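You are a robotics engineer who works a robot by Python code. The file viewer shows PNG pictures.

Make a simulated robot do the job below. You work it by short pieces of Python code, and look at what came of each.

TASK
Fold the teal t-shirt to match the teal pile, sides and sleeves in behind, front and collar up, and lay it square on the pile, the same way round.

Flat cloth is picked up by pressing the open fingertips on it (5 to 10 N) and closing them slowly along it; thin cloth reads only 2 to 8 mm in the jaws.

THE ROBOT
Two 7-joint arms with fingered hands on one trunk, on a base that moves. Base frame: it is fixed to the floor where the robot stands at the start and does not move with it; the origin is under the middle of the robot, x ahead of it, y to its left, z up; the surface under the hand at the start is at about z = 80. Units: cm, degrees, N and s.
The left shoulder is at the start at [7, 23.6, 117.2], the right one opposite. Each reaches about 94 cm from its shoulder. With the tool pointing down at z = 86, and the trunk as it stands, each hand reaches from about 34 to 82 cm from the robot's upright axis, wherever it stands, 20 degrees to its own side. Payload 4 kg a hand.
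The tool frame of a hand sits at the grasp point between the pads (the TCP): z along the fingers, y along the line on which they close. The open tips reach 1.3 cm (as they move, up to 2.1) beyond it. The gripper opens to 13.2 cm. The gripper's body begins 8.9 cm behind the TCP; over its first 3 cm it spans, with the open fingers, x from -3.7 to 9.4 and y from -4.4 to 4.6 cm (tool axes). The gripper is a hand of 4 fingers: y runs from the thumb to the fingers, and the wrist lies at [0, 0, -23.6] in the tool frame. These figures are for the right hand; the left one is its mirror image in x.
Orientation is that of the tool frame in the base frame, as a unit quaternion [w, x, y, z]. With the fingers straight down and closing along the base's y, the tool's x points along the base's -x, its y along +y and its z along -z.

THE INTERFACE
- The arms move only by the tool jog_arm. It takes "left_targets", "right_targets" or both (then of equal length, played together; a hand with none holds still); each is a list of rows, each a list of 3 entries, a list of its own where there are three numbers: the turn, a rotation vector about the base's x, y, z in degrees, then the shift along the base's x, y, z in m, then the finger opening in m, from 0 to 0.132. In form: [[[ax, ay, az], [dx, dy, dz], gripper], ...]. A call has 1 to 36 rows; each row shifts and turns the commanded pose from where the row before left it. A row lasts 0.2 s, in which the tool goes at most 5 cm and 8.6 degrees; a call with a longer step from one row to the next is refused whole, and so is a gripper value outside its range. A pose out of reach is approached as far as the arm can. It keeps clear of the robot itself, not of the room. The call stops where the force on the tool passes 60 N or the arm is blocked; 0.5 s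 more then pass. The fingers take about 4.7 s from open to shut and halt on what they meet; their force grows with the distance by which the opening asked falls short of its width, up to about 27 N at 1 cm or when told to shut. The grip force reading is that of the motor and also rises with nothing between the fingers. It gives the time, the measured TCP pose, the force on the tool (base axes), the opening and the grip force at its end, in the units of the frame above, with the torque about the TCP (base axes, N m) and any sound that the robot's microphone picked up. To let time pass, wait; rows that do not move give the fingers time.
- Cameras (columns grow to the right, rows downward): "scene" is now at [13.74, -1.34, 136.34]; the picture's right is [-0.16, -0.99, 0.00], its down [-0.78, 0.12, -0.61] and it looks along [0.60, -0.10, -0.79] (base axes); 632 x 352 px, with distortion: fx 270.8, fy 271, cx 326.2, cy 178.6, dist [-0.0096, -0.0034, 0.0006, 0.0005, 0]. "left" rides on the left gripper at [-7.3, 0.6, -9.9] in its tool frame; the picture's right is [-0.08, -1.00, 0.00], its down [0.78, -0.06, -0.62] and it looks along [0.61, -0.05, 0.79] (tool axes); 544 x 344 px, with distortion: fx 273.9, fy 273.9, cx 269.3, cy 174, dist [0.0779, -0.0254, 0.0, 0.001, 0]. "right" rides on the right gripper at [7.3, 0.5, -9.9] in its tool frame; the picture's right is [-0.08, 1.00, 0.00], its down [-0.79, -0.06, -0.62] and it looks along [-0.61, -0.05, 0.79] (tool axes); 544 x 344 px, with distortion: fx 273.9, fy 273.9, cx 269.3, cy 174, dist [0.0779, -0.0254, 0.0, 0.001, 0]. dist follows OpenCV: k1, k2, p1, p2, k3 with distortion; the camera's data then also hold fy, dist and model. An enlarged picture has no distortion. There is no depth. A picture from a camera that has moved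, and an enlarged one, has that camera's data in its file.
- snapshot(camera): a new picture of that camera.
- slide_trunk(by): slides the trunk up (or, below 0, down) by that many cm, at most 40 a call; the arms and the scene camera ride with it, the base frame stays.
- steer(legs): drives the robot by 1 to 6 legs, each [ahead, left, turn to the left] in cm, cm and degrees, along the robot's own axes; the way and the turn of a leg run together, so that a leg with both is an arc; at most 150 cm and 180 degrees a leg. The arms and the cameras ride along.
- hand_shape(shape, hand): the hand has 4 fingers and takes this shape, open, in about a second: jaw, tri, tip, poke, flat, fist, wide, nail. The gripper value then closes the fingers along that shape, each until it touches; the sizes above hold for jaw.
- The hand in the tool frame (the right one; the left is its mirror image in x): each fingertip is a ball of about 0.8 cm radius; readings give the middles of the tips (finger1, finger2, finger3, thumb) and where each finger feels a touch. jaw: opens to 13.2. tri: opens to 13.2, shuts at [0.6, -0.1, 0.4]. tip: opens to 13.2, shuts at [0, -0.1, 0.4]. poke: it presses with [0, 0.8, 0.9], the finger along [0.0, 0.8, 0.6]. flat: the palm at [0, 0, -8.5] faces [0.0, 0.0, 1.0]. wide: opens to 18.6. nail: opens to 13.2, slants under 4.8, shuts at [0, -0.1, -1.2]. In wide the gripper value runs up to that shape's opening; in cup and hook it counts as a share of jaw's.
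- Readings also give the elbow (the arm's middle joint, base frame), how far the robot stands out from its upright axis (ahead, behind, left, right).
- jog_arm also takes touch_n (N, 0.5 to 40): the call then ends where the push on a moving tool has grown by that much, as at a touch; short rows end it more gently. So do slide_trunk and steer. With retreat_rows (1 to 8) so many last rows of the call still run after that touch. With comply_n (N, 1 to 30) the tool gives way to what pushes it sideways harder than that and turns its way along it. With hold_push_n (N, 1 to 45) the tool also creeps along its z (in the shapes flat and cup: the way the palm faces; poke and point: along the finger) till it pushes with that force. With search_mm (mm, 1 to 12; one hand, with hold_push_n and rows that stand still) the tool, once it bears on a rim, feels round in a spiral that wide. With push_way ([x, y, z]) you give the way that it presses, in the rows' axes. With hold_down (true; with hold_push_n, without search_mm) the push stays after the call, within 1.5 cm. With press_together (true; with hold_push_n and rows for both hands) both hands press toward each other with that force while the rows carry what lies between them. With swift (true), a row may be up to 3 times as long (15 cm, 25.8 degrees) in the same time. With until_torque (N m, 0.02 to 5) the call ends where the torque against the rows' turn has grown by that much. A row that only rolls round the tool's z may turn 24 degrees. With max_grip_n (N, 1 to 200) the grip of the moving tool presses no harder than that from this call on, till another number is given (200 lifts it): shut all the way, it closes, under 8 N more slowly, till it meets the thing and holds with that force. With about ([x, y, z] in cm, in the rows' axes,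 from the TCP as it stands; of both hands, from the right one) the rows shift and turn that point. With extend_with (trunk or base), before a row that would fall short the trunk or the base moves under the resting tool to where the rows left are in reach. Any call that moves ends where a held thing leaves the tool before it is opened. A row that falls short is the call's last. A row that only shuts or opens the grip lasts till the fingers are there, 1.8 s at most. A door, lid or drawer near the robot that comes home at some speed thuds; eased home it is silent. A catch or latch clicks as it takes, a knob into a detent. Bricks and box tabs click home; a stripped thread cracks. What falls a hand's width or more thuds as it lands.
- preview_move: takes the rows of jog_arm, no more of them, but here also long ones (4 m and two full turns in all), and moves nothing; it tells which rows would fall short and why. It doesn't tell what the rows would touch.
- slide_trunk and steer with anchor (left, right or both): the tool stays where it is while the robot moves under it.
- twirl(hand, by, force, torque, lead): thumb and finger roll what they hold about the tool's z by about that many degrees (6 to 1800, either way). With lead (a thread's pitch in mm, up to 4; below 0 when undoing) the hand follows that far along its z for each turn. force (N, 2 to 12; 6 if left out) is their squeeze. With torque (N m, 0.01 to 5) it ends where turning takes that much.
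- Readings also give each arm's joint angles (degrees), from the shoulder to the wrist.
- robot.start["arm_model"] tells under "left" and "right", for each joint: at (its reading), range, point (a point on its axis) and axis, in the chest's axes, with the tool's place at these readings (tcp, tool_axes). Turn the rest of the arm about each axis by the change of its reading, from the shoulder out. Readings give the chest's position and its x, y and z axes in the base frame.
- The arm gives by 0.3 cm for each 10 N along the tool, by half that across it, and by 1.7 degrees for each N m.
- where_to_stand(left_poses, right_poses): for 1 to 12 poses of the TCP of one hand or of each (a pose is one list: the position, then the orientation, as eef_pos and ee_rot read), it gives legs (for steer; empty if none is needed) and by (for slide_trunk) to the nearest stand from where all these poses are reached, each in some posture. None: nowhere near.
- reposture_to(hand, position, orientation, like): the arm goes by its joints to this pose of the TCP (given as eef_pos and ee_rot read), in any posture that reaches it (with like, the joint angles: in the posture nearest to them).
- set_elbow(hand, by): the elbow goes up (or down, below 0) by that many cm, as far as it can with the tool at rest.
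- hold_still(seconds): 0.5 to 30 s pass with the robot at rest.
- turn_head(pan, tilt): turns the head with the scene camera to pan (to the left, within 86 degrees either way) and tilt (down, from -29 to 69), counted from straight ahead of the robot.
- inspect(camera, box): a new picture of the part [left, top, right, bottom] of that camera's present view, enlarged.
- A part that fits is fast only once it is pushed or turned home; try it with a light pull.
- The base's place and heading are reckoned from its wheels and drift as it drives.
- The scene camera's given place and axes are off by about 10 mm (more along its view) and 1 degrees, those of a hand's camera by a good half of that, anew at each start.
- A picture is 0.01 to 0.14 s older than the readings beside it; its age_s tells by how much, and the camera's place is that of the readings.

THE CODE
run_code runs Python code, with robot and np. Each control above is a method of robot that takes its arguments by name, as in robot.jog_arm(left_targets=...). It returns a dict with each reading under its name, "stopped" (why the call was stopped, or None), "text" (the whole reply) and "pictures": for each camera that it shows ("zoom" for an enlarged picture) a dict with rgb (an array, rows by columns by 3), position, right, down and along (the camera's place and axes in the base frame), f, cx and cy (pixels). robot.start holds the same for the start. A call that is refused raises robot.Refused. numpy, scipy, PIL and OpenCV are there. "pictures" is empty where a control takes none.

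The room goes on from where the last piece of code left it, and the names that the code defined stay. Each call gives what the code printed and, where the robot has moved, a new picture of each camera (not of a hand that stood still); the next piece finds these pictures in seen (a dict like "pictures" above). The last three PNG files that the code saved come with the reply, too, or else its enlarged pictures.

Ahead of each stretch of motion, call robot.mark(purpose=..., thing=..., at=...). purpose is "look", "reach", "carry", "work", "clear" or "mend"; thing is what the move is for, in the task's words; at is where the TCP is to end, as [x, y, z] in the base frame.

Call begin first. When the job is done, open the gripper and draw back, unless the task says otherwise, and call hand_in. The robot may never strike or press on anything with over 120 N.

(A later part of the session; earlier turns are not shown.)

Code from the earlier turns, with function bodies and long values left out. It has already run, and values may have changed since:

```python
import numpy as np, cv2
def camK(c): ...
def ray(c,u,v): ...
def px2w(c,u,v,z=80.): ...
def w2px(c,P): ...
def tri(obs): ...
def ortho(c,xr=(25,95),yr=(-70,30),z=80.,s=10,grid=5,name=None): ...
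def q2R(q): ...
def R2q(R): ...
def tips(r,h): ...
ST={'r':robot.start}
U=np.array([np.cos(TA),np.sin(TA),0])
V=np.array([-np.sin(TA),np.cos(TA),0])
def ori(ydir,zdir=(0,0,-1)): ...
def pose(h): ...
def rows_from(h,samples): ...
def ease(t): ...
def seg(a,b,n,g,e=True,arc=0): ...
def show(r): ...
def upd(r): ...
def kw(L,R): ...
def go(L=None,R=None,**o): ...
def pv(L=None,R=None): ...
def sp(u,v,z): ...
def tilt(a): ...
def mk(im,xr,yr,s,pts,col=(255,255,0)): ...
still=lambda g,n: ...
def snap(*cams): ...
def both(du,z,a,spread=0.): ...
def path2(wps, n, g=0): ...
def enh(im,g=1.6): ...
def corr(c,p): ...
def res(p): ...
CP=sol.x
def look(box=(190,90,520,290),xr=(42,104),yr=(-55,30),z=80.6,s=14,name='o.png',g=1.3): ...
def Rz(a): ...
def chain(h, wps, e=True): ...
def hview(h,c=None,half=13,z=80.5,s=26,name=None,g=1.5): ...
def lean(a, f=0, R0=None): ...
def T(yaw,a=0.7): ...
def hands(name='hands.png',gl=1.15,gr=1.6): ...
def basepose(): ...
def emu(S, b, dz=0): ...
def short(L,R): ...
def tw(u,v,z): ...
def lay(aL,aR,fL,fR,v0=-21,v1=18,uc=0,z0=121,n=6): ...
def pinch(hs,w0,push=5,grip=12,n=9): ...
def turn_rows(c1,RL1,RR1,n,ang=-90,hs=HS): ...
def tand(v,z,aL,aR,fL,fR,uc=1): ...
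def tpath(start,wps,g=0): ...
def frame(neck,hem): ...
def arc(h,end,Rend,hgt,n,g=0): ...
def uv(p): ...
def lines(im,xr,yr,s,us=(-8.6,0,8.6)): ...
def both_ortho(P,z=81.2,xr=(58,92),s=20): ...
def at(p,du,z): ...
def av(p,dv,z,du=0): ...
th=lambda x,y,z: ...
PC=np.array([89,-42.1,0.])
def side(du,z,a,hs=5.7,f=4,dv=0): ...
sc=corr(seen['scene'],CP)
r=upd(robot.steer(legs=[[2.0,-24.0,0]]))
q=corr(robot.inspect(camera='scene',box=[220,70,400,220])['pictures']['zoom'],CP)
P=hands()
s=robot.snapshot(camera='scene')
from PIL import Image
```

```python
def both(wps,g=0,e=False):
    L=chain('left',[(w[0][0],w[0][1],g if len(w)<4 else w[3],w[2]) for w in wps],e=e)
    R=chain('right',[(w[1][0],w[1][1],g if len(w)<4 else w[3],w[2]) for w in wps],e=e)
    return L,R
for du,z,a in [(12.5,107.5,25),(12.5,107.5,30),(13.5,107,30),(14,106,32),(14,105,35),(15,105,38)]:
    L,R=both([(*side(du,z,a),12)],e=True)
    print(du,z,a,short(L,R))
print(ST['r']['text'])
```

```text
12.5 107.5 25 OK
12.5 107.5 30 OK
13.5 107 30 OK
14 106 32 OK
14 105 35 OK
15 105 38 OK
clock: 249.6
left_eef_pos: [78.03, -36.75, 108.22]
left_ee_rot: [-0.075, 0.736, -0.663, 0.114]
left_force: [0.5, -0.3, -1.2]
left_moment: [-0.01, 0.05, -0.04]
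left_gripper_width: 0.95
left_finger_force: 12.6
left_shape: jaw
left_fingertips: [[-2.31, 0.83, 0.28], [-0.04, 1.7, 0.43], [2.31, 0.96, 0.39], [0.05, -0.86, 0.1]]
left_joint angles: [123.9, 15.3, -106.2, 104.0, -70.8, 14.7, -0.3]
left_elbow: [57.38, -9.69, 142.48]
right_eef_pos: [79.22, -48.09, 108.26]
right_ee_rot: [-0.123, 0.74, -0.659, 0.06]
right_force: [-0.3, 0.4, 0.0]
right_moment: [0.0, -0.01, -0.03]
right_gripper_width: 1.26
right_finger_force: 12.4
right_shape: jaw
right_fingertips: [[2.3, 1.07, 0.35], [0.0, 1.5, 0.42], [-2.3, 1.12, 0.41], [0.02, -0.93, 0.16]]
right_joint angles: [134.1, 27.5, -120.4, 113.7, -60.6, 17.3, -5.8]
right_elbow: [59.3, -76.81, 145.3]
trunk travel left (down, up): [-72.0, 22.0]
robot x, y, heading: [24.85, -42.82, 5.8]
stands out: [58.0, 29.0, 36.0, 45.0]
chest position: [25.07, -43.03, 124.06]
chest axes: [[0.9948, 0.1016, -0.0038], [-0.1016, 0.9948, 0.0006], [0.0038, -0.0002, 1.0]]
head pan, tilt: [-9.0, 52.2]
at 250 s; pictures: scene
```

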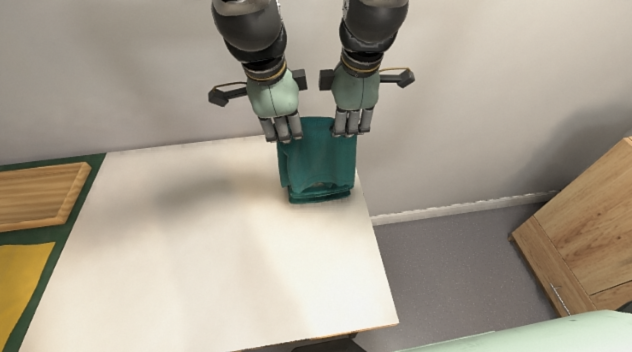

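```python
A,B=side(12.8,107.3,27,dv=0.2)
robot.mark(purpose='carry',thing='folded teal t-shirt onto the teal pile',at=[float(x) for x in B[0]])
L,R=both([(A,B,14)],e=True)
print(short(L,R))
r=go(L,R)
robot.hold_still(seconds=0.5) if False else None
P=hands()
q=robot.inspect(camera='scene',box=[250,40,420,220])
Image.fromarray(enh(q['pictures']['zoom']['rgb'],1.4)).save('z.png')
```

```text
OK
stopped None t 253.5
left [101.12, -34.83, 107.35] F [0.7, -0.1, -1.5] w 0.82 gf 12.0 J [113.7, -1.1, -119.6, 54.3, -59.6, 15.6, -29.3] tips [[-2.31, 0.83, 0.28], [-0.03, 1.54, 0.46], [2.31, 0.96, 0.39], [0.04, -0.81, 0.13]]
right [102.28, -46.15, 107.33] F [-0.2, -0.1, 0.1] w 1.26 gf 12.1 J [118.7, 12.6, -126.2, 67.9, -53.0, 16.0, -30.3] tips [[2.3, 1.07, 0.35], [0.0, 1.5, 0.42], [-2.3, 1.12, 0.41], [0.02, -0.93, 0.16]]
at 254 s; pictures: scene, right, left, hands.png, z.png
```

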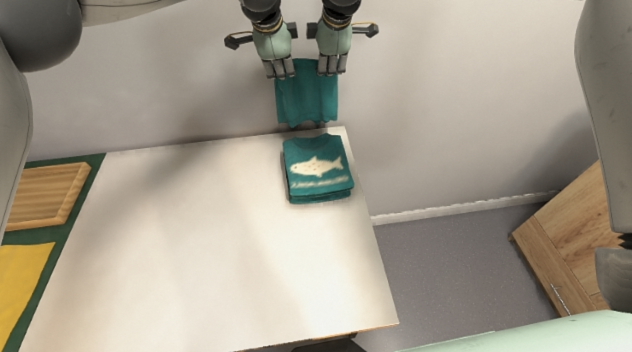

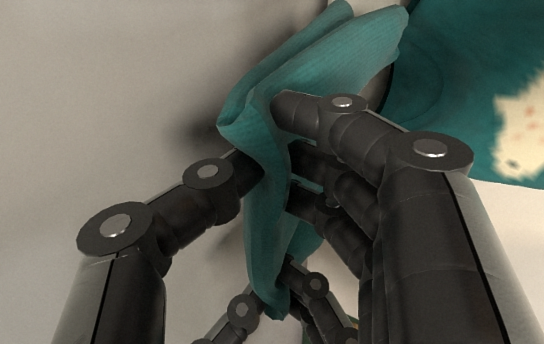

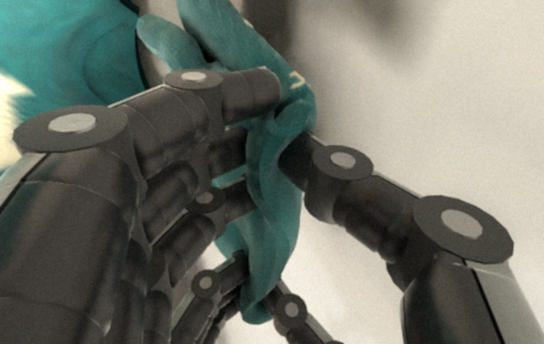

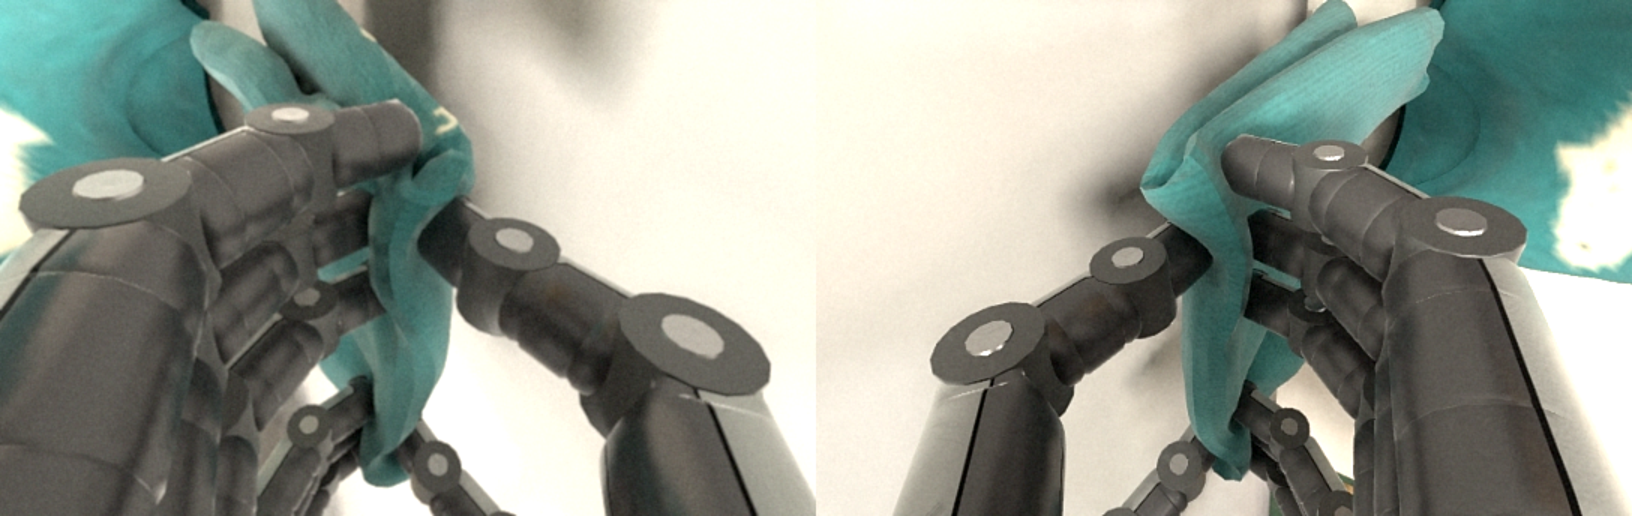

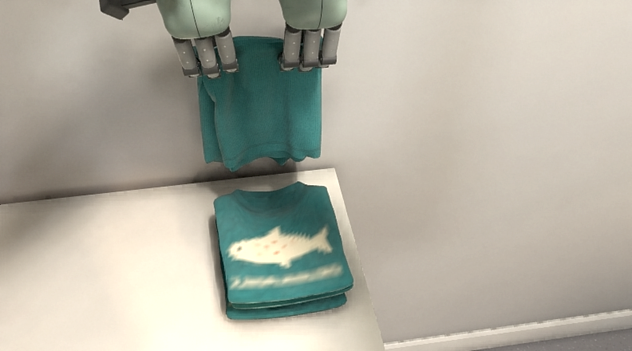

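```python
print(CP)
q=corr(robot.inspect(camera='scene',box=[262,50,372,215])['pictures']['zoom'],CP)
print(q['rgb'].shape,q['position'],q['f'])
q2=corr(robot.inspect(camera='scene',box=[265,100,365,156])['pictures']['zoom'],CP)
Image.fromarray(enh(q2['rgb'],1.5)).resize((q2['rgb'].shape[1]*2,q2['rgb'].shape[0]*2),Image.BICUBIC).save('z.png');print(q2['rgb'].shape)
q3=look(box=(262,125,372,215),xr=(72,108),yr=(-58,-26),z=86,s=24,name='o.png')
```

```text
[ 0.08511491  0.57019485 -0.2880721  -0.21697257  0.14174569 -1.20536043]
(351, 632, 3) [ 37.83704619 -42.66644576 144.09998727] 574.6
(351, 632, 3)
at 256 s; pictures: z.png, o.png
```

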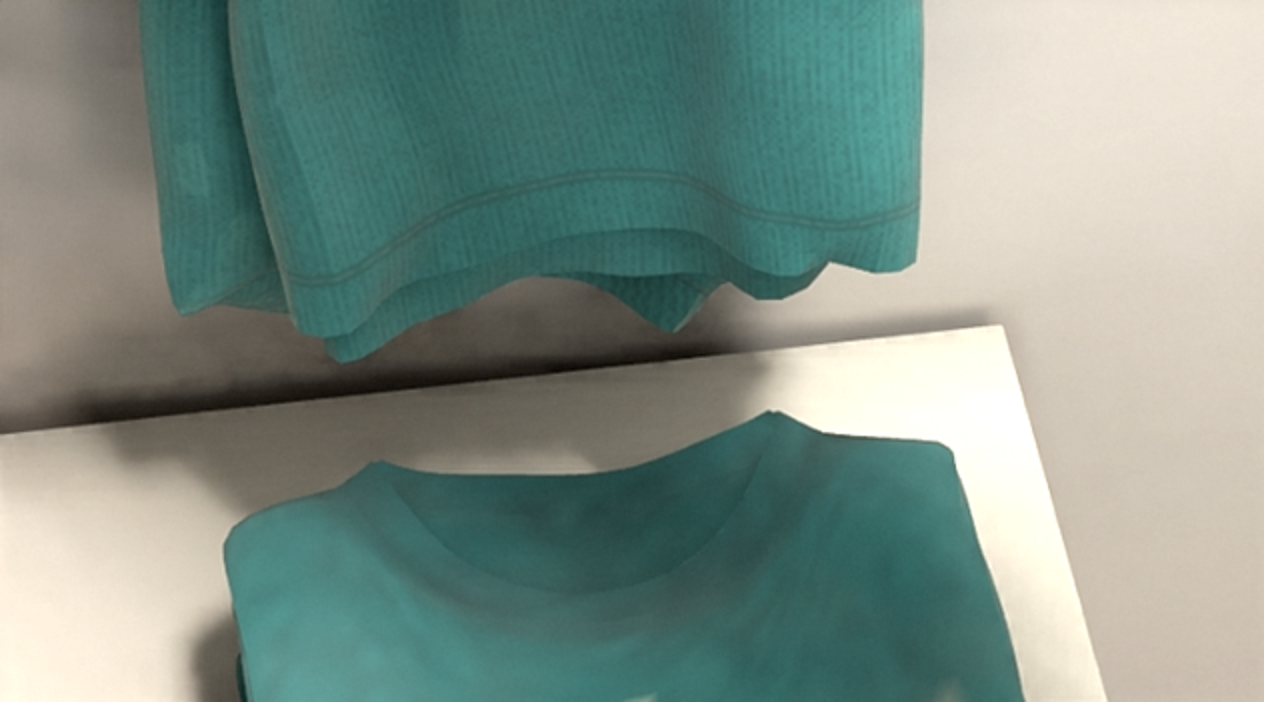

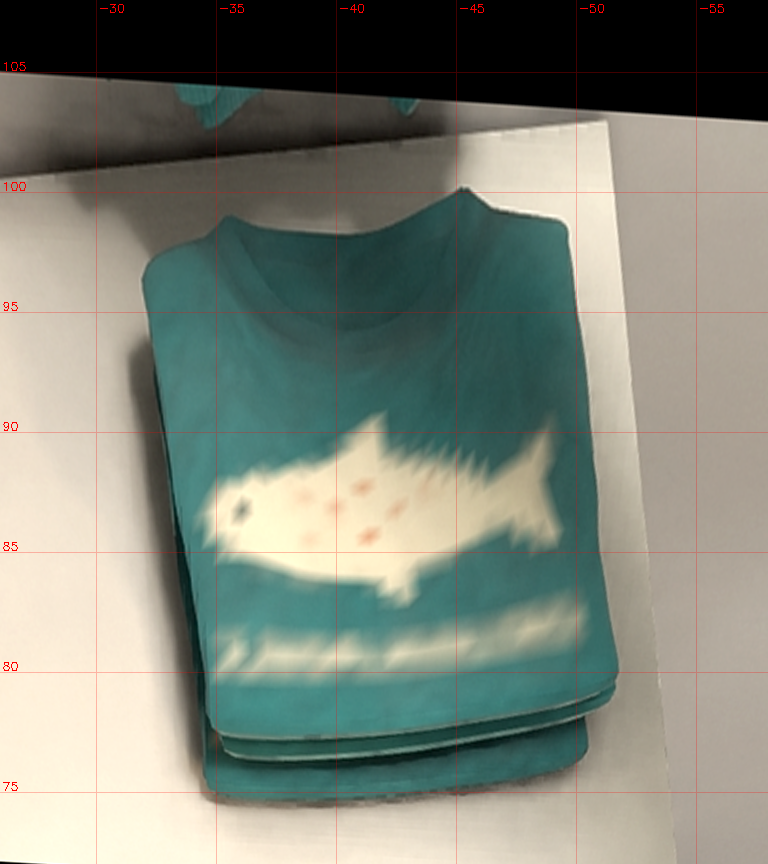

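```python
def onplane(c,u,v,du):
    w=ray(c,u,v);o=np.array(c['position']);t=(du-(o-PC)@U)/(w@U);p=o+w*t
    return np.round([(p-PC)@U,(p-PC)@V,p[2]],2)
def uv(p): return np.round([(p-PC)@U,(p-PC)@V,p[2]],2)
for nm,(u,v) in dict(Lcorner=(180,315),Ledge=(140,0),hemL=(300,335),hemL2=(345,362),neckR=(675,330),Rcorner=(915,262),Redge=(922,0)).items():
    print(nm,[onplane(q2,u/2,v/2,du).tolist() for du in (11,13,15)])
for nm,(u,v) in dict(Lsh=(228,535),Rsh=(950,448),nL=(380,462),nR=(773,412)).items():
    print(nm,[uv(px2w(q2,u/2,v/2,z)).tolist() for z in (85,86)])
# pile near corners
for x,y in [(77.6,-34.8),(79.8,-51.8),(77.4,-42)]: print(uv(np.array([x,y,86])))
# hand cam triangulation of the packet's corners
P=hands()
Image.fromarray(np.hstack([enh(P['left']['rgb'],1.0)[:172,:272],enh(P['right']['rgb'],1.3)[:172,272:]])).resize((1632,516),Image.BICUBIC).save('h2.png')
```

```text
Lcorner [[11.0, 9.46, 91.0], [13.0, 9.61, 89.28], [15.0, 9.75, 87.57]]
Ledge [[11.0, 9.01, 99.7], [13.0, 9.15, 98.27], [15.0, 9.28, 96.83]]
hemL [[11.0, 6.79, 89.97], [13.0, 6.85, 88.23], [15.0, 6.91, 86.48]]
hemL2 [[11.0, 5.83, 88.98], [13.0, 5.86, 87.2], [15.0, 5.89, 85.42]]
neckR [[11.0, -2.12, 88.76], [13.0, -2.35, 86.98], [15.0, -2.58, 85.19]]
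Rcorner [[11.0, -7.99, 90.01], [13.0, -8.41, 88.26], [15.0, -8.82, 86.52]]
Redge [[11.0, -7.97, 97.51], [13.0, -8.39, 96.01], [15.0, -8.81, 94.5]]
Lsh [[9.75, 9.25, 85.0], [8.73, 9.18, 86.0]]
Rsh [[9.72, -8.75, 85.0], [8.69, -8.52, 86.0]]
nL [[11.66, 5.35, 85.0], [10.61, 5.34, 86.0]]
nR [[11.76, -4.6, 85.0], [10.7, -4.44, 86.0]]
[-10.54   8.49  86.  ]
[-10.19  -8.65  86.  ]
[-11.52   1.35  86.  ]
at 256 s; pictures: hands.png, h2.png
```

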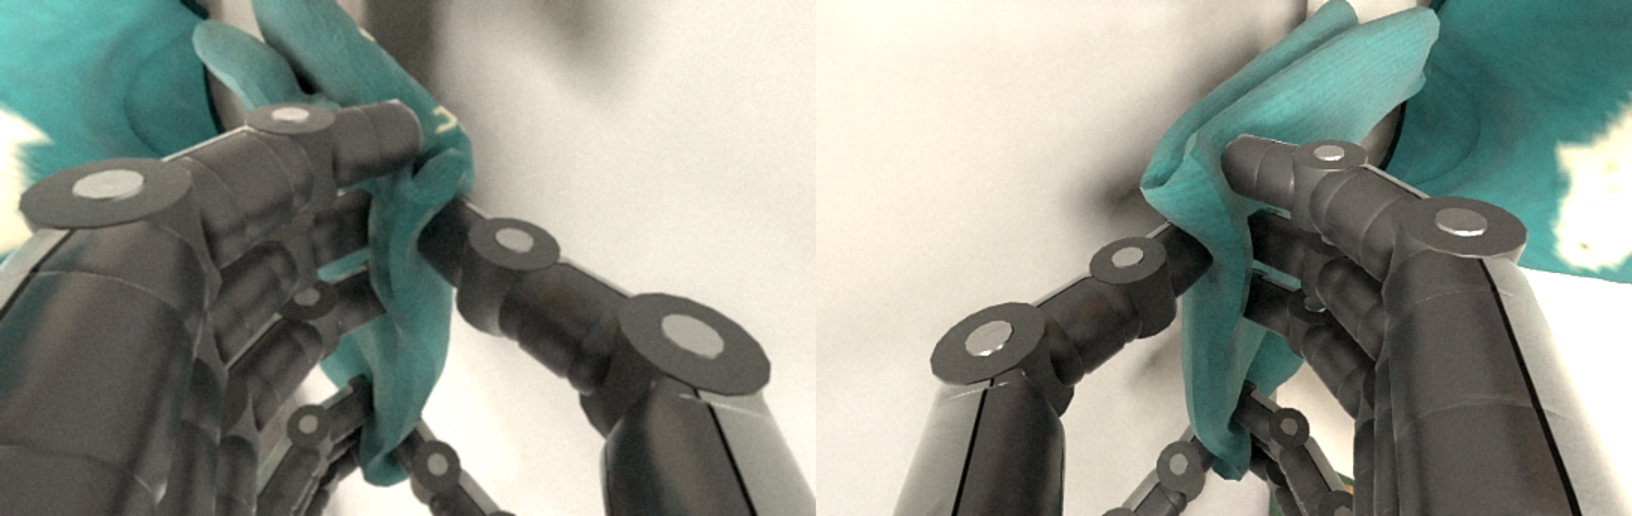

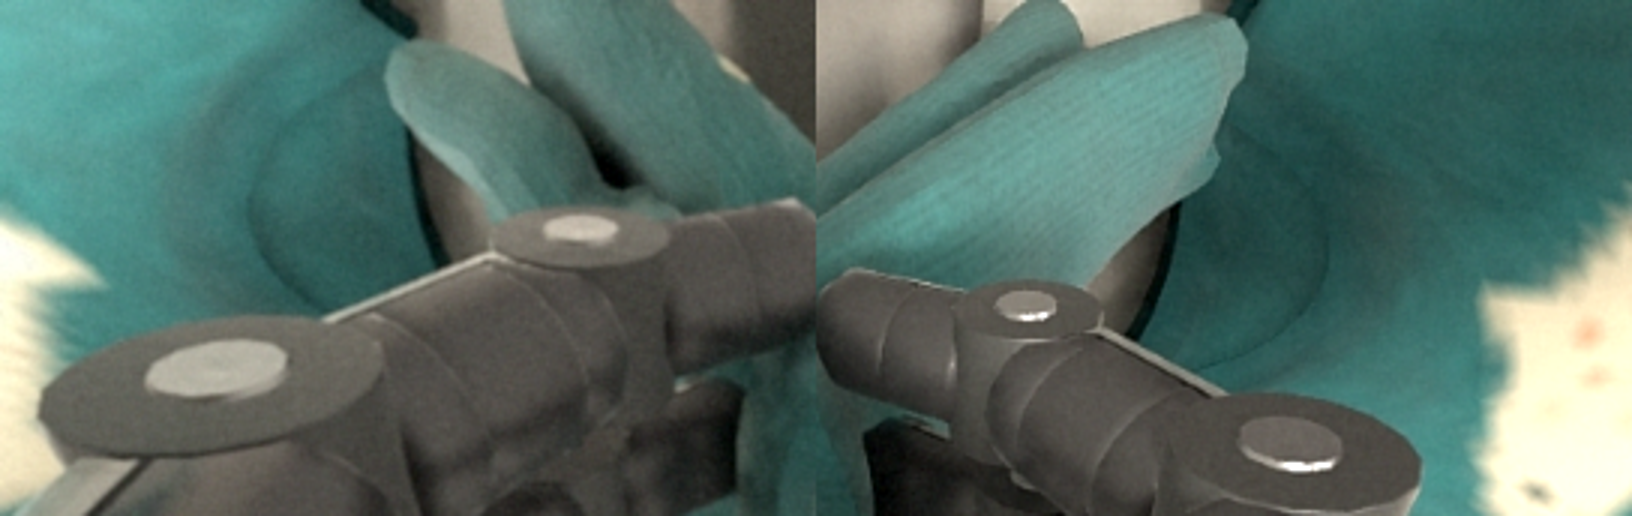

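```python
from scipy.interpolate import CubicSpline
def path(pts,n,g=0,hs=5.7,f=4,e=True):
    # pts: (du,z,a,dv) starting with the present one
    pts=np.array(pts,float);s=np.r_[0,np.cumsum(np.linalg.norm(np.diff(pts[:,:2],axis=0),axis=1)+1e-3)]
    cs=CubicSpline(s,pts,bc_type='natural');L=[];R=[]
    for i in range(1,n+1):
        t=min(1,ease(i/n)) if e else i/n
        du,z,a,dv=cs(t*s[-1]);A,B=side(du,z,a,hs=hs,f=f,dv=dv)
        L.append((A[0],A[1],g));R.append((B[0],B[1],g))
    return L,R
L,R=path([(12.8,107.3,27,0.2),(12.4,104.8,28,0.1),(10.6,103.2,29,0),(7,102.2,30,0),(3.5,100.2,31,0)],14)
print(short(L,R))
robot.mark(purpose='carry',thing='folded teal t-shirt onto the teal pile',at=[float(x) for x in side(-8,88.6,36)[1][0]])
r=go(L,R)
P=hands()
q=robot.inspect(camera='scene',box=[250,70,390,215])
Image.fromarray(enh(q['pictures']['zoom']['rgb'],1.4)).resize((1264,702),Image.BICUBIC).save('z.png')
```

```text
OK
stopped None t 258.9
left [91.84, -36.02, 100.15] F [1.1, 0.0, -1.2] w 0.82 gf 12.1 J [113.3, 8.8, -117.4, 88.3, -57.7, -6.5, -10.1] tips [[-2.31, 0.83, 0.28], [-0.03, 1.54, 0.46], [2.3, 0.94, 0.45], [0.04, -0.81, 0.13]]
right [93.13, -47.37, 100.17] F [0.0, -0.1, 0.2] w 1.26 gf 11.8 J [116.5, 25.4, -122.3, 98.3, -52.2, -7.3, -19.6] tips [[2.3, 1.07, 0.35], [0.0, 1.5, 0.42], [-2.3, 1.12, 0.41], [0.02, -0.93, 0.16]]
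at 259 s; pictures: scene, right, left, hands.png, z.png
```

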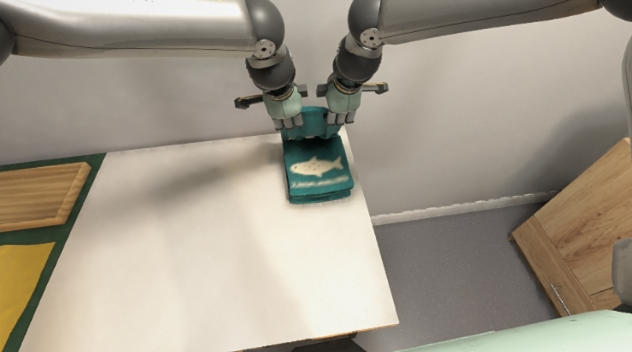

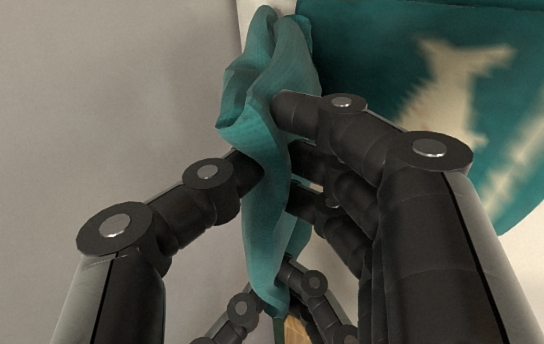

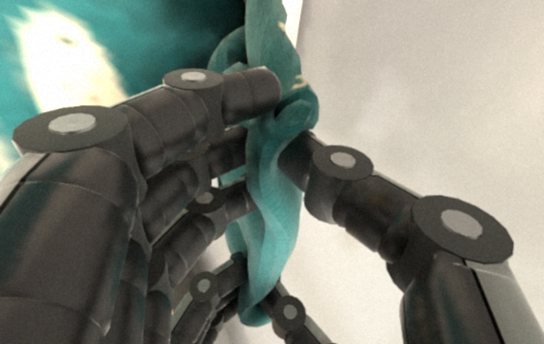

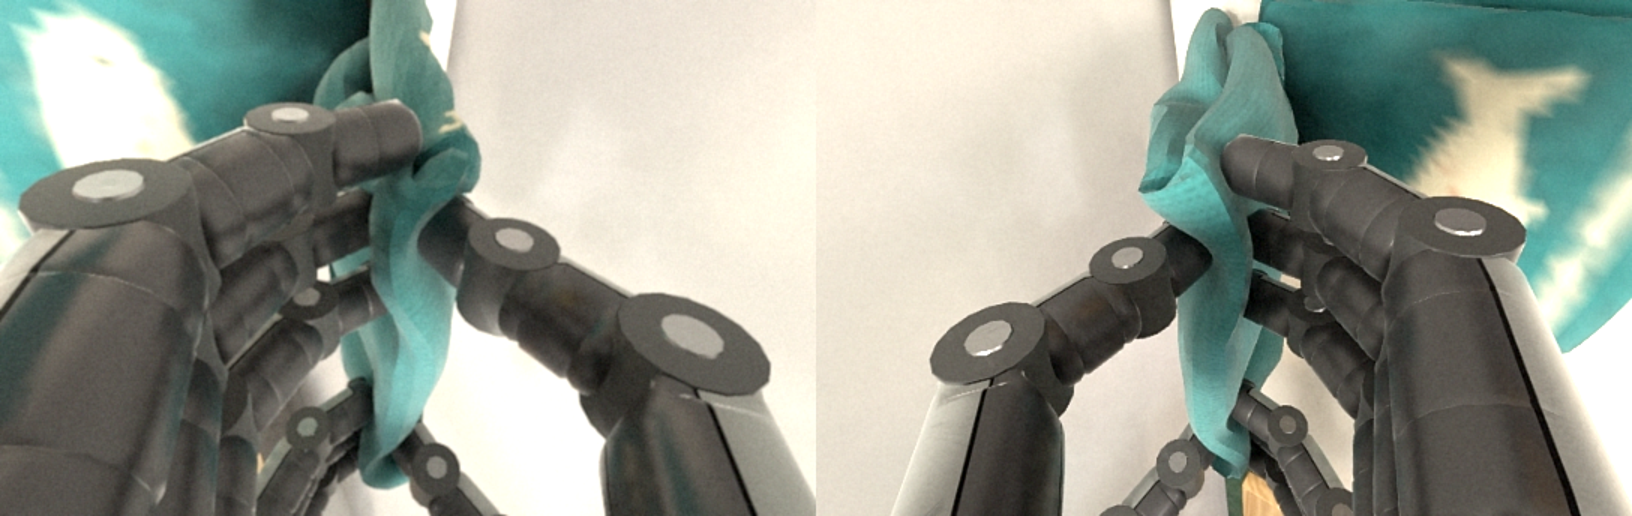

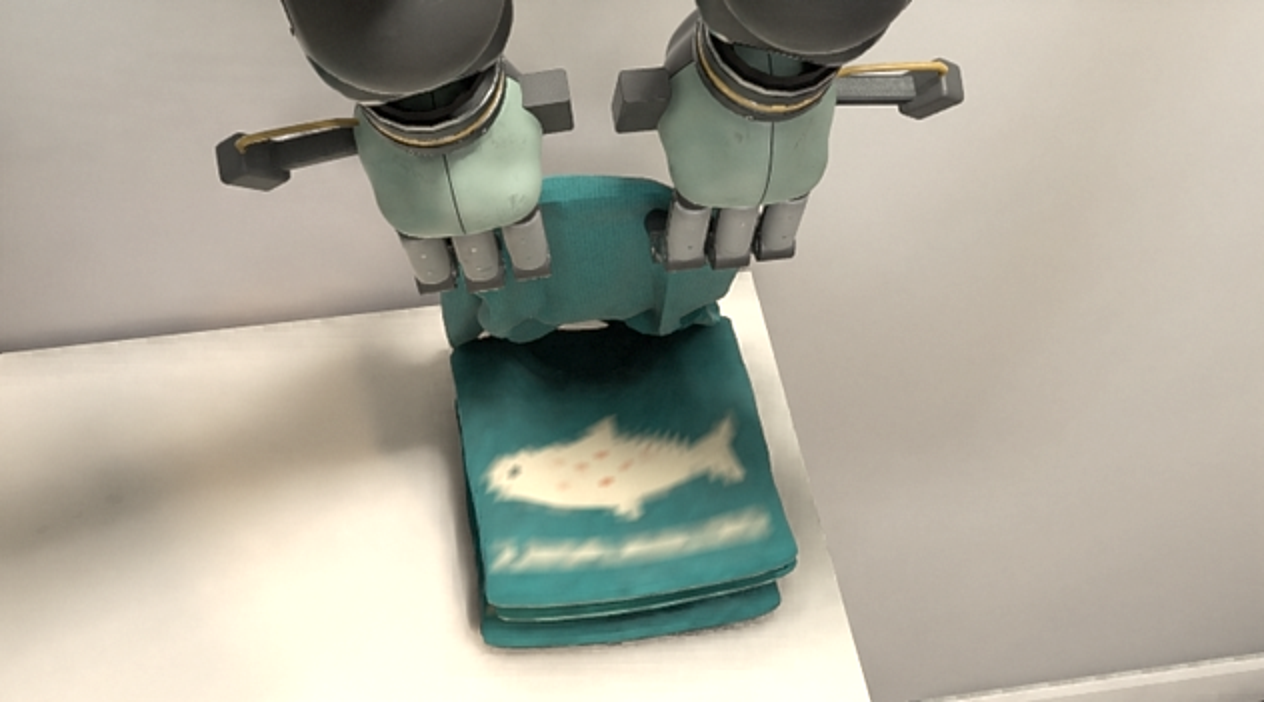

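```python
for af in (38,45,52,60):
    L,R=path([(3.5,100.2,31,0),(-1,97.4,31+(af-31)*.35,0),(-4.6,93.6,31+(af-31)*.7,0),(-7.2,89.3,af,0)],14)
    print(af,short(L,R))
q2=corr(robot.inspect(camera='scene',box=[275,112,355,157])['pictures']['zoom'],CP)
Image.fromarray(enh(q2['rgb'],1.7)).resize((1264,702),Image.BICUBIC).save('z.png')
```

```text
38 OK
45 OK
52 OK
60 OK
at 259 s; pictures: scene, z.png
```

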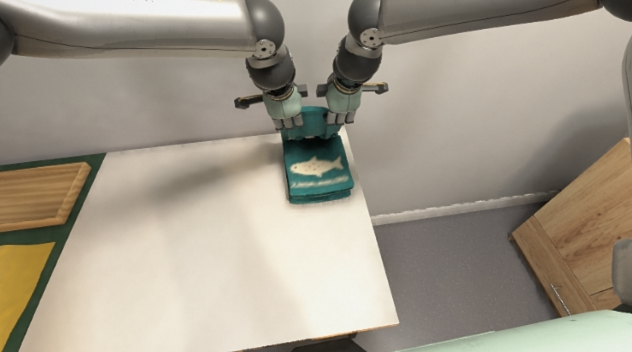

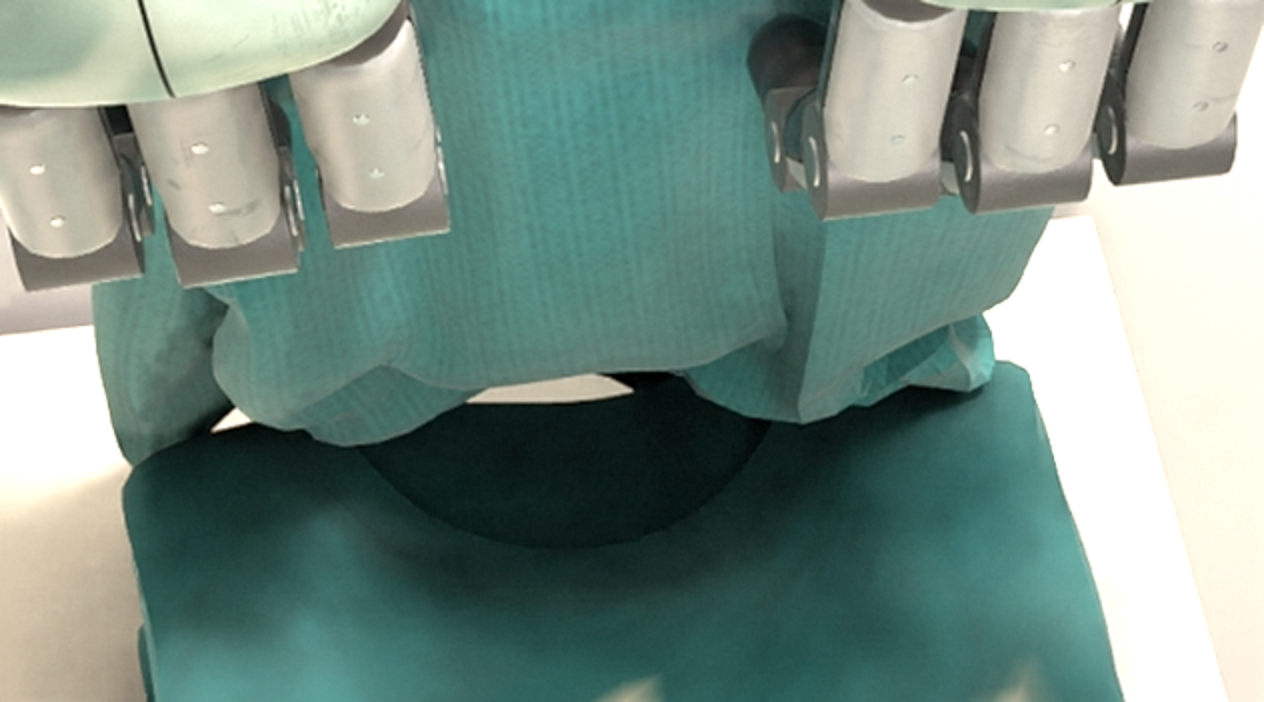

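```python
L,R=path([(3.5,100.2,31,0),(-1,97.5,38,0),(-4.6,93.8,46,0),(-7.2,89.8,52,0)],14)
print(short(L,R))
r=go(L,R)
P=hands()
q=robot.inspect(camera='scene',box=[250,90,390,215])
Image.fromarray(enh(q['pictures']['zoom']['rgb'],1.4)).resize((1264,702),Image.BICUBIC).save('z.png')
```

```text
OK
stopped None t 262.2
left [81.2, -37.28, 89.73] F [1.6, 0.1, -0.7] w 0.78 gf 12.4 J [102.7, 0.2, -127.6, 112.2, -66.1, -51.5, 22.9] tips [[-2.31, 0.83, 0.28], [-0.03, 1.54, 0.46], [2.3, 0.94, 0.45], [0.04, -0.81, 0.13]]
right [82.47, -48.65, 89.81] F [0.0, -0.4, -0.1] w 1.26 gf 12.4 J [99.0, 29.4, -127.2, 123.7, -46.7, -62.5, -10.9] tips [[2.25, 1.07, 0.34], [0.0, 1.5, 0.42], [-2.3, 1.12, 0.41], [0.02, -0.93, 0.16]]
at 262 s; pictures: scene, right, left, hands.png, z.png
```

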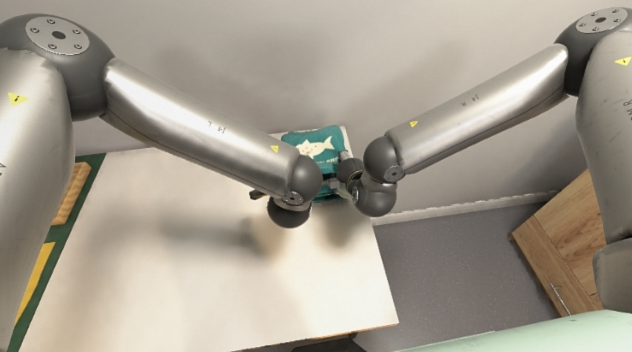

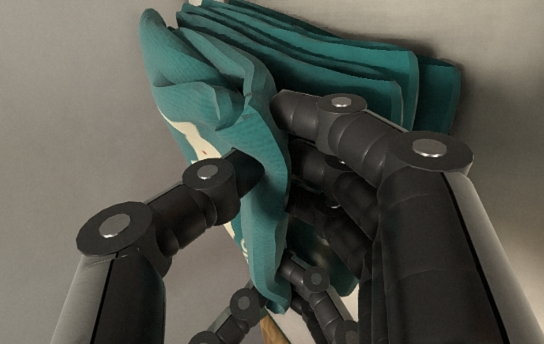

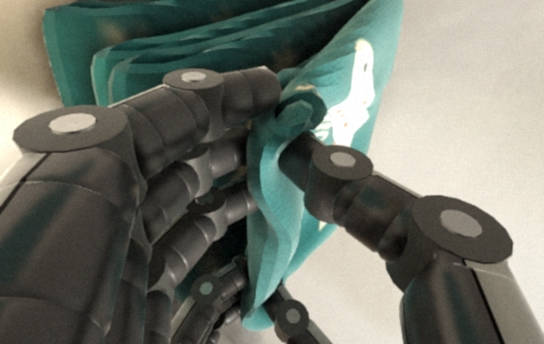

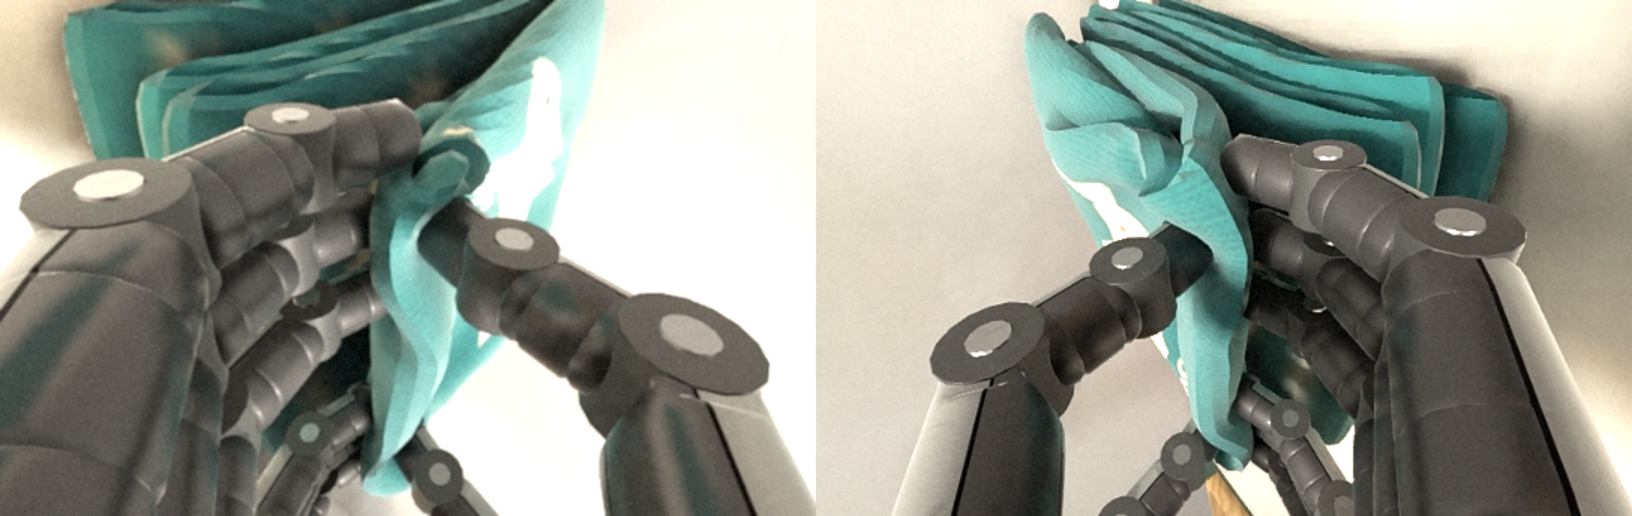

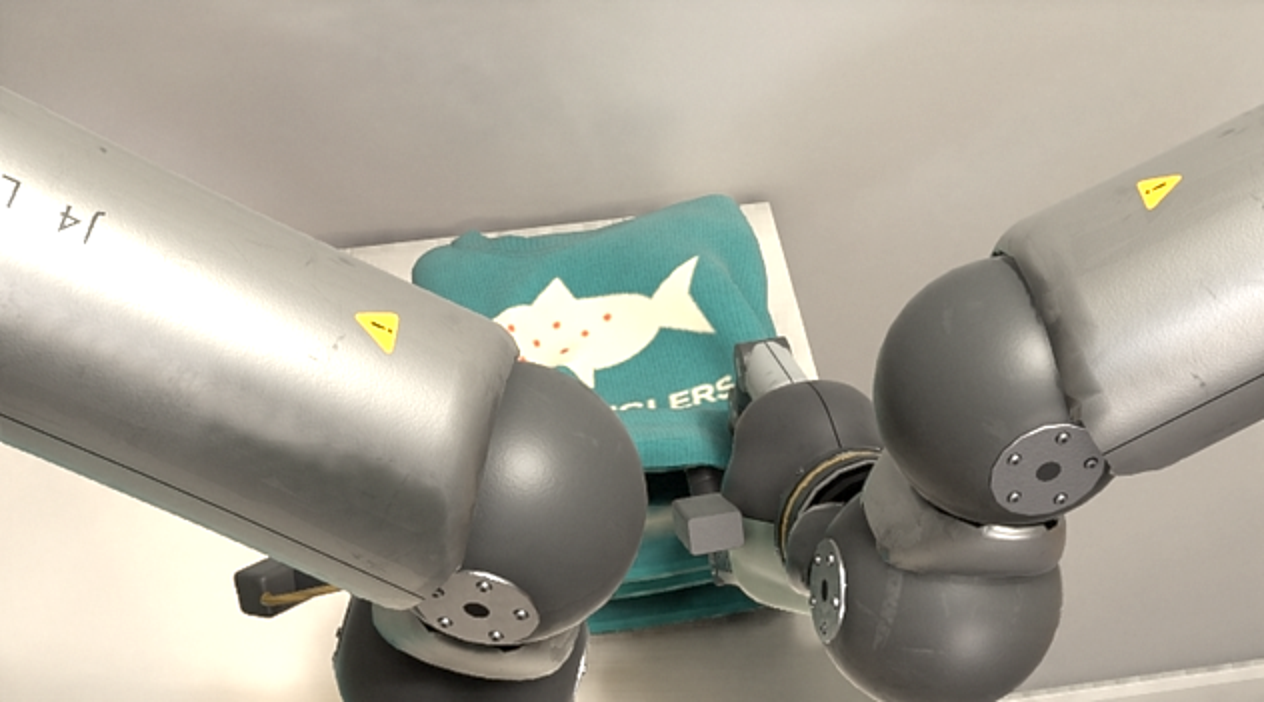

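```python
q2=corr(robot.inspect(camera='scene',box=[268,115,368,171])['pictures']['zoom'],CP)
Image.fromarray(enh(q2['rgb'],1.1)).resize((1264,702),Image.BICUBIC).save('z.png')
zr=robot.inspect(camera='right',box=[110,0,350,152])['pictures']['zoom']
zl=robot.inspect(camera='left',box=[200,0,440,152])['pictures']['zoom']
Image.fromarray(np.hstack([enh(zl['rgb'],1.0),enh(zr['rgb'],1.4)])).resize((1632,516),Image.BICUBIC).save('h2.png')
print(zr['rgb'].shape, uv(np.array(zr['position'])),uv(np.array(zl['position'])))
```

```text
(346, 544, 3) [-14.92 -13.72  94.99] [-14.86  13.62  95.01]
at 262 s; pictures: z.png, h2.png
```

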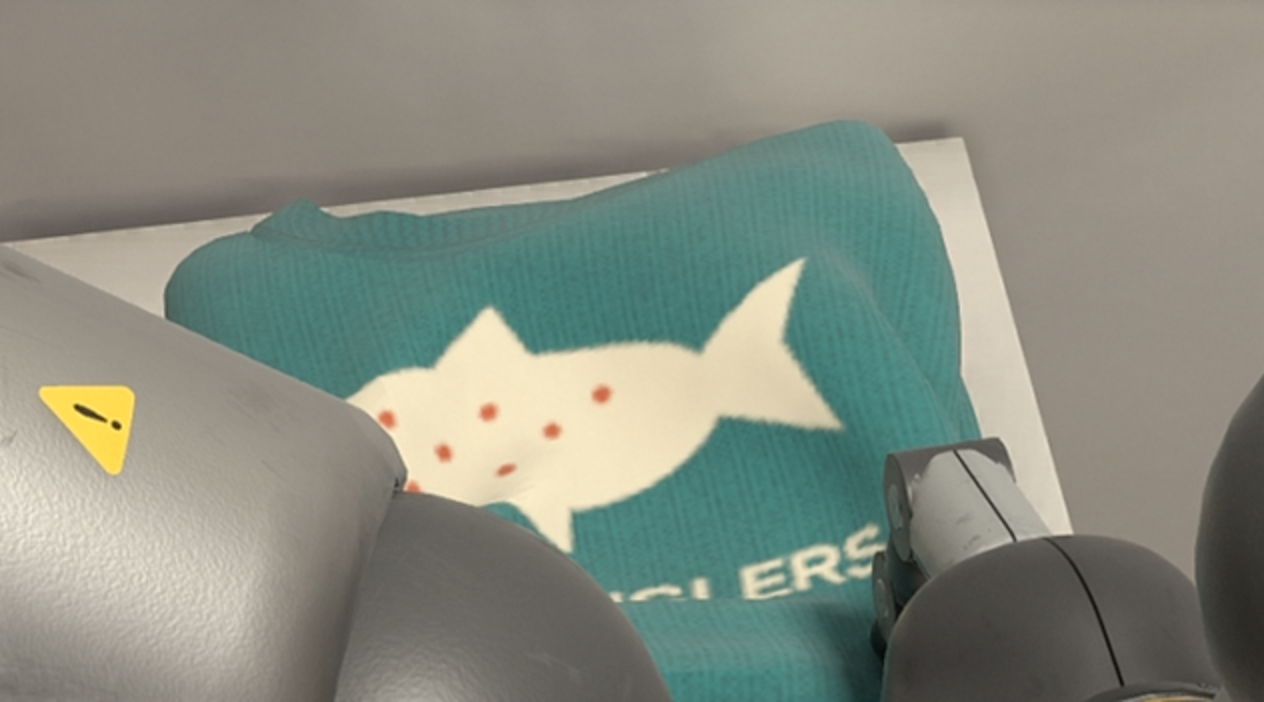

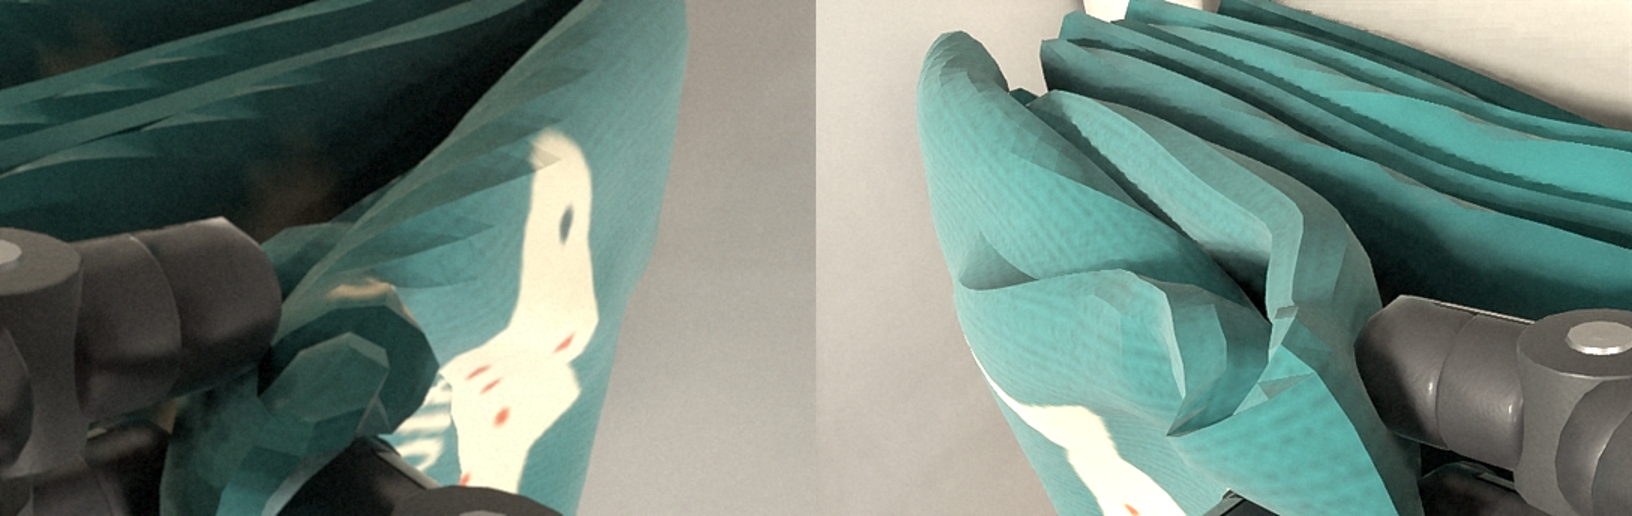

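```python
def hz(u,v,right): return ((u-816*right)/1.5,v/1.5*346/344)
def t2(sc,h,right):
    P_,e=tri([(q2,sc[0]/2,sc[1]/2),((zr if right else zl),*hz(*h,right))]);return uv(P_),np.round(e,2)
print('R far corner',t2((870,125),(945,35),1), t2((850,122),(920,80),1))
print('R edge mid',t2((950,400),(1165,290),1))
print('ridge',t2((810,250),(960,280),1))
print('tail tip',t2((843,428),(1058,408),1))
for z in (86,87,88,89,90,91): print(z,[uv(px2w(q2,u/2,v/2,z)).tolist() for u,v in [(305,200),(180,270),(860,122),(490,305),(420,258)]])
for (u,v) in [(1042,42),(1045,95),(1020,90),(1005,75),(1300,205)]:
    w=ray(zr,*hz(u,v,1));o=np.array(zr['position'])
    print((u,v),[uv(o+w*((vv-(o-PC)@V)/(w@V))).tolist() for vv in (-8.8,-8,-7)])
print('eye')
w=ray(zl,*hz(567,225,0));o=np.array(zl['position']);print([uv(o+w*((vv-(o-PC)@V)/(w@V))).tolist() for vv in (7.5,6.5,5.5)])
```

```text
R far corner (array([13.39, -8.62, 86.5 ]), array([0.31, 0.31])) (array([12.27, -7.93, 87.73]), array([0.38, 0.38]))
R edge mid (array([ 0.15, -7.29, 88.94]), array([0.8, 0.8]))
ridge (array([ 5.49, -5.64, 90.11]), array([0.33, 0.33]))
tail tip (array([-0.5 , -5.31, 90.62]), array([0.41, 0.41]))
86 [[13.39, 5.97, 86.0], [11.42, 9.22, 86.0], [13.84, -8.22, 86.0], [8.89, 1.85, 86.0], [10.82, 3.35, 86.0]]
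87 [[12.28, 5.96, 87.0], [10.34, 9.14, 87.0], [12.72, -7.99, 87.0], [7.86, 1.9, 87.0], [9.76, 3.38, 87.0]]
88 [[11.17, 5.94, 88.0], [9.27, 9.07, 88.0], [11.6, -7.76, 88.0], [6.83, 1.95, 88.0], [8.69, 3.41, 88.0]]
89 [[10.06, 5.92, 89.0], [8.19, 8.99, 89.0], [10.49, -7.54, 89.0], [5.8, 2.01, 89.0], [7.63, 3.44, 89.0]]
90 [[8.95, 5.9, 90.0], [7.12, 8.92, 90.0], [9.37, -7.31, 90.0], [4.77, 2.06, 90.0], [6.56, 3.46, 90.0]]
91 [[7.84, 5.88, 91.0], [6.04, 8.85, 91.0], [8.25, -7.09, 91.0], [3.73, 2.11, 91.0], [5.5, 3.49, 91.0]]
(1042, 42) [[10.48, -8.8, 85.31], [14.61, -8.0, 83.74], [19.78, -7.0, 81.77]]
(1045, 95) [[5.74, -8.8, 87.35], [9.1, -8.0, 86.11], [13.3, -7.0, 84.56]]
(1020, 90) [[6.62, -8.8, 87.53], [10.12, -8.0, 86.31], [14.5, -7.0, 84.79]]
(1005, 75) [[8.18, -8.8, 87.22], [11.93, -8.0, 85.95], [16.63, -7.0, 84.37]]
(1300, 205) [[-3.42, -8.8, 87.5], [-1.55, -8.0, 86.28], [0.79, -7.0, 84.76]]
eye
[[2.06, 7.5, 89.47], [4.82, 6.5, 88.57], [7.59, 5.5, 87.66]]
at 262 s; pictures: none, as the robot has not moved
```

```python
A=side(-8.8,89.1,52)[0];B=side(-9.5,89.1,52)[1]
L,R=both([(A,B,6)],e=True)
print(short(L,R))
r=go(L,R)
def views():
    global q2,zr,zl
    q2=corr(robot.inspect(camera='scene',box=[268,115,368,171])['pictures']['zoom'],CP)
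    Image.fromarray(enh(q2['rgb'],1.1)).resize((1264,702),Image.BICUBIC).save('z.png')
    zr=robot.inspect(camera='right',box=[110,0,350,152])['pictures']['zoom']
    zl=robot.inspect(camera='left',box=[200,0,440,152])['pictures']['zoom']
    Image.fromarray(np.hstack([enh(zl['rgb'],1.0),enh(zr['rgb'],1.4)])).resize((1632,516),Image.BICUBIC).save('h2.png')
views()
```

```text
OK
stopped None t 263.7
left [79.64, -37.38, 89.15] F [1.3, -0.1, -0.9] w 0.75 gf 11.6 J [101.1, -1.7, -127.4, 113.4, -71.5, -53.2, 29.3] tips [[-2.27, 0.69, 0.33], [-0.03, 1.54, 0.46], [2.3, 0.94, 0.45], [0.02, -0.95, 0.2]]
right [80.21, -48.77, 89.05] F [0.3, -0.3, 0.0] w 1.26 gf 12.2 J [96.5, 29.3, -126.0, 126.2, -51.3, -65.8, -7.2] tips [[2.25, 1.07, 0.34], [0.0, 1.5, 0.42], [-2.3, 1.12, 0.41], [0.02, -0.93, 0.16]]
at 264 s; pictures: scene, right, left, z.png, h2.png
```

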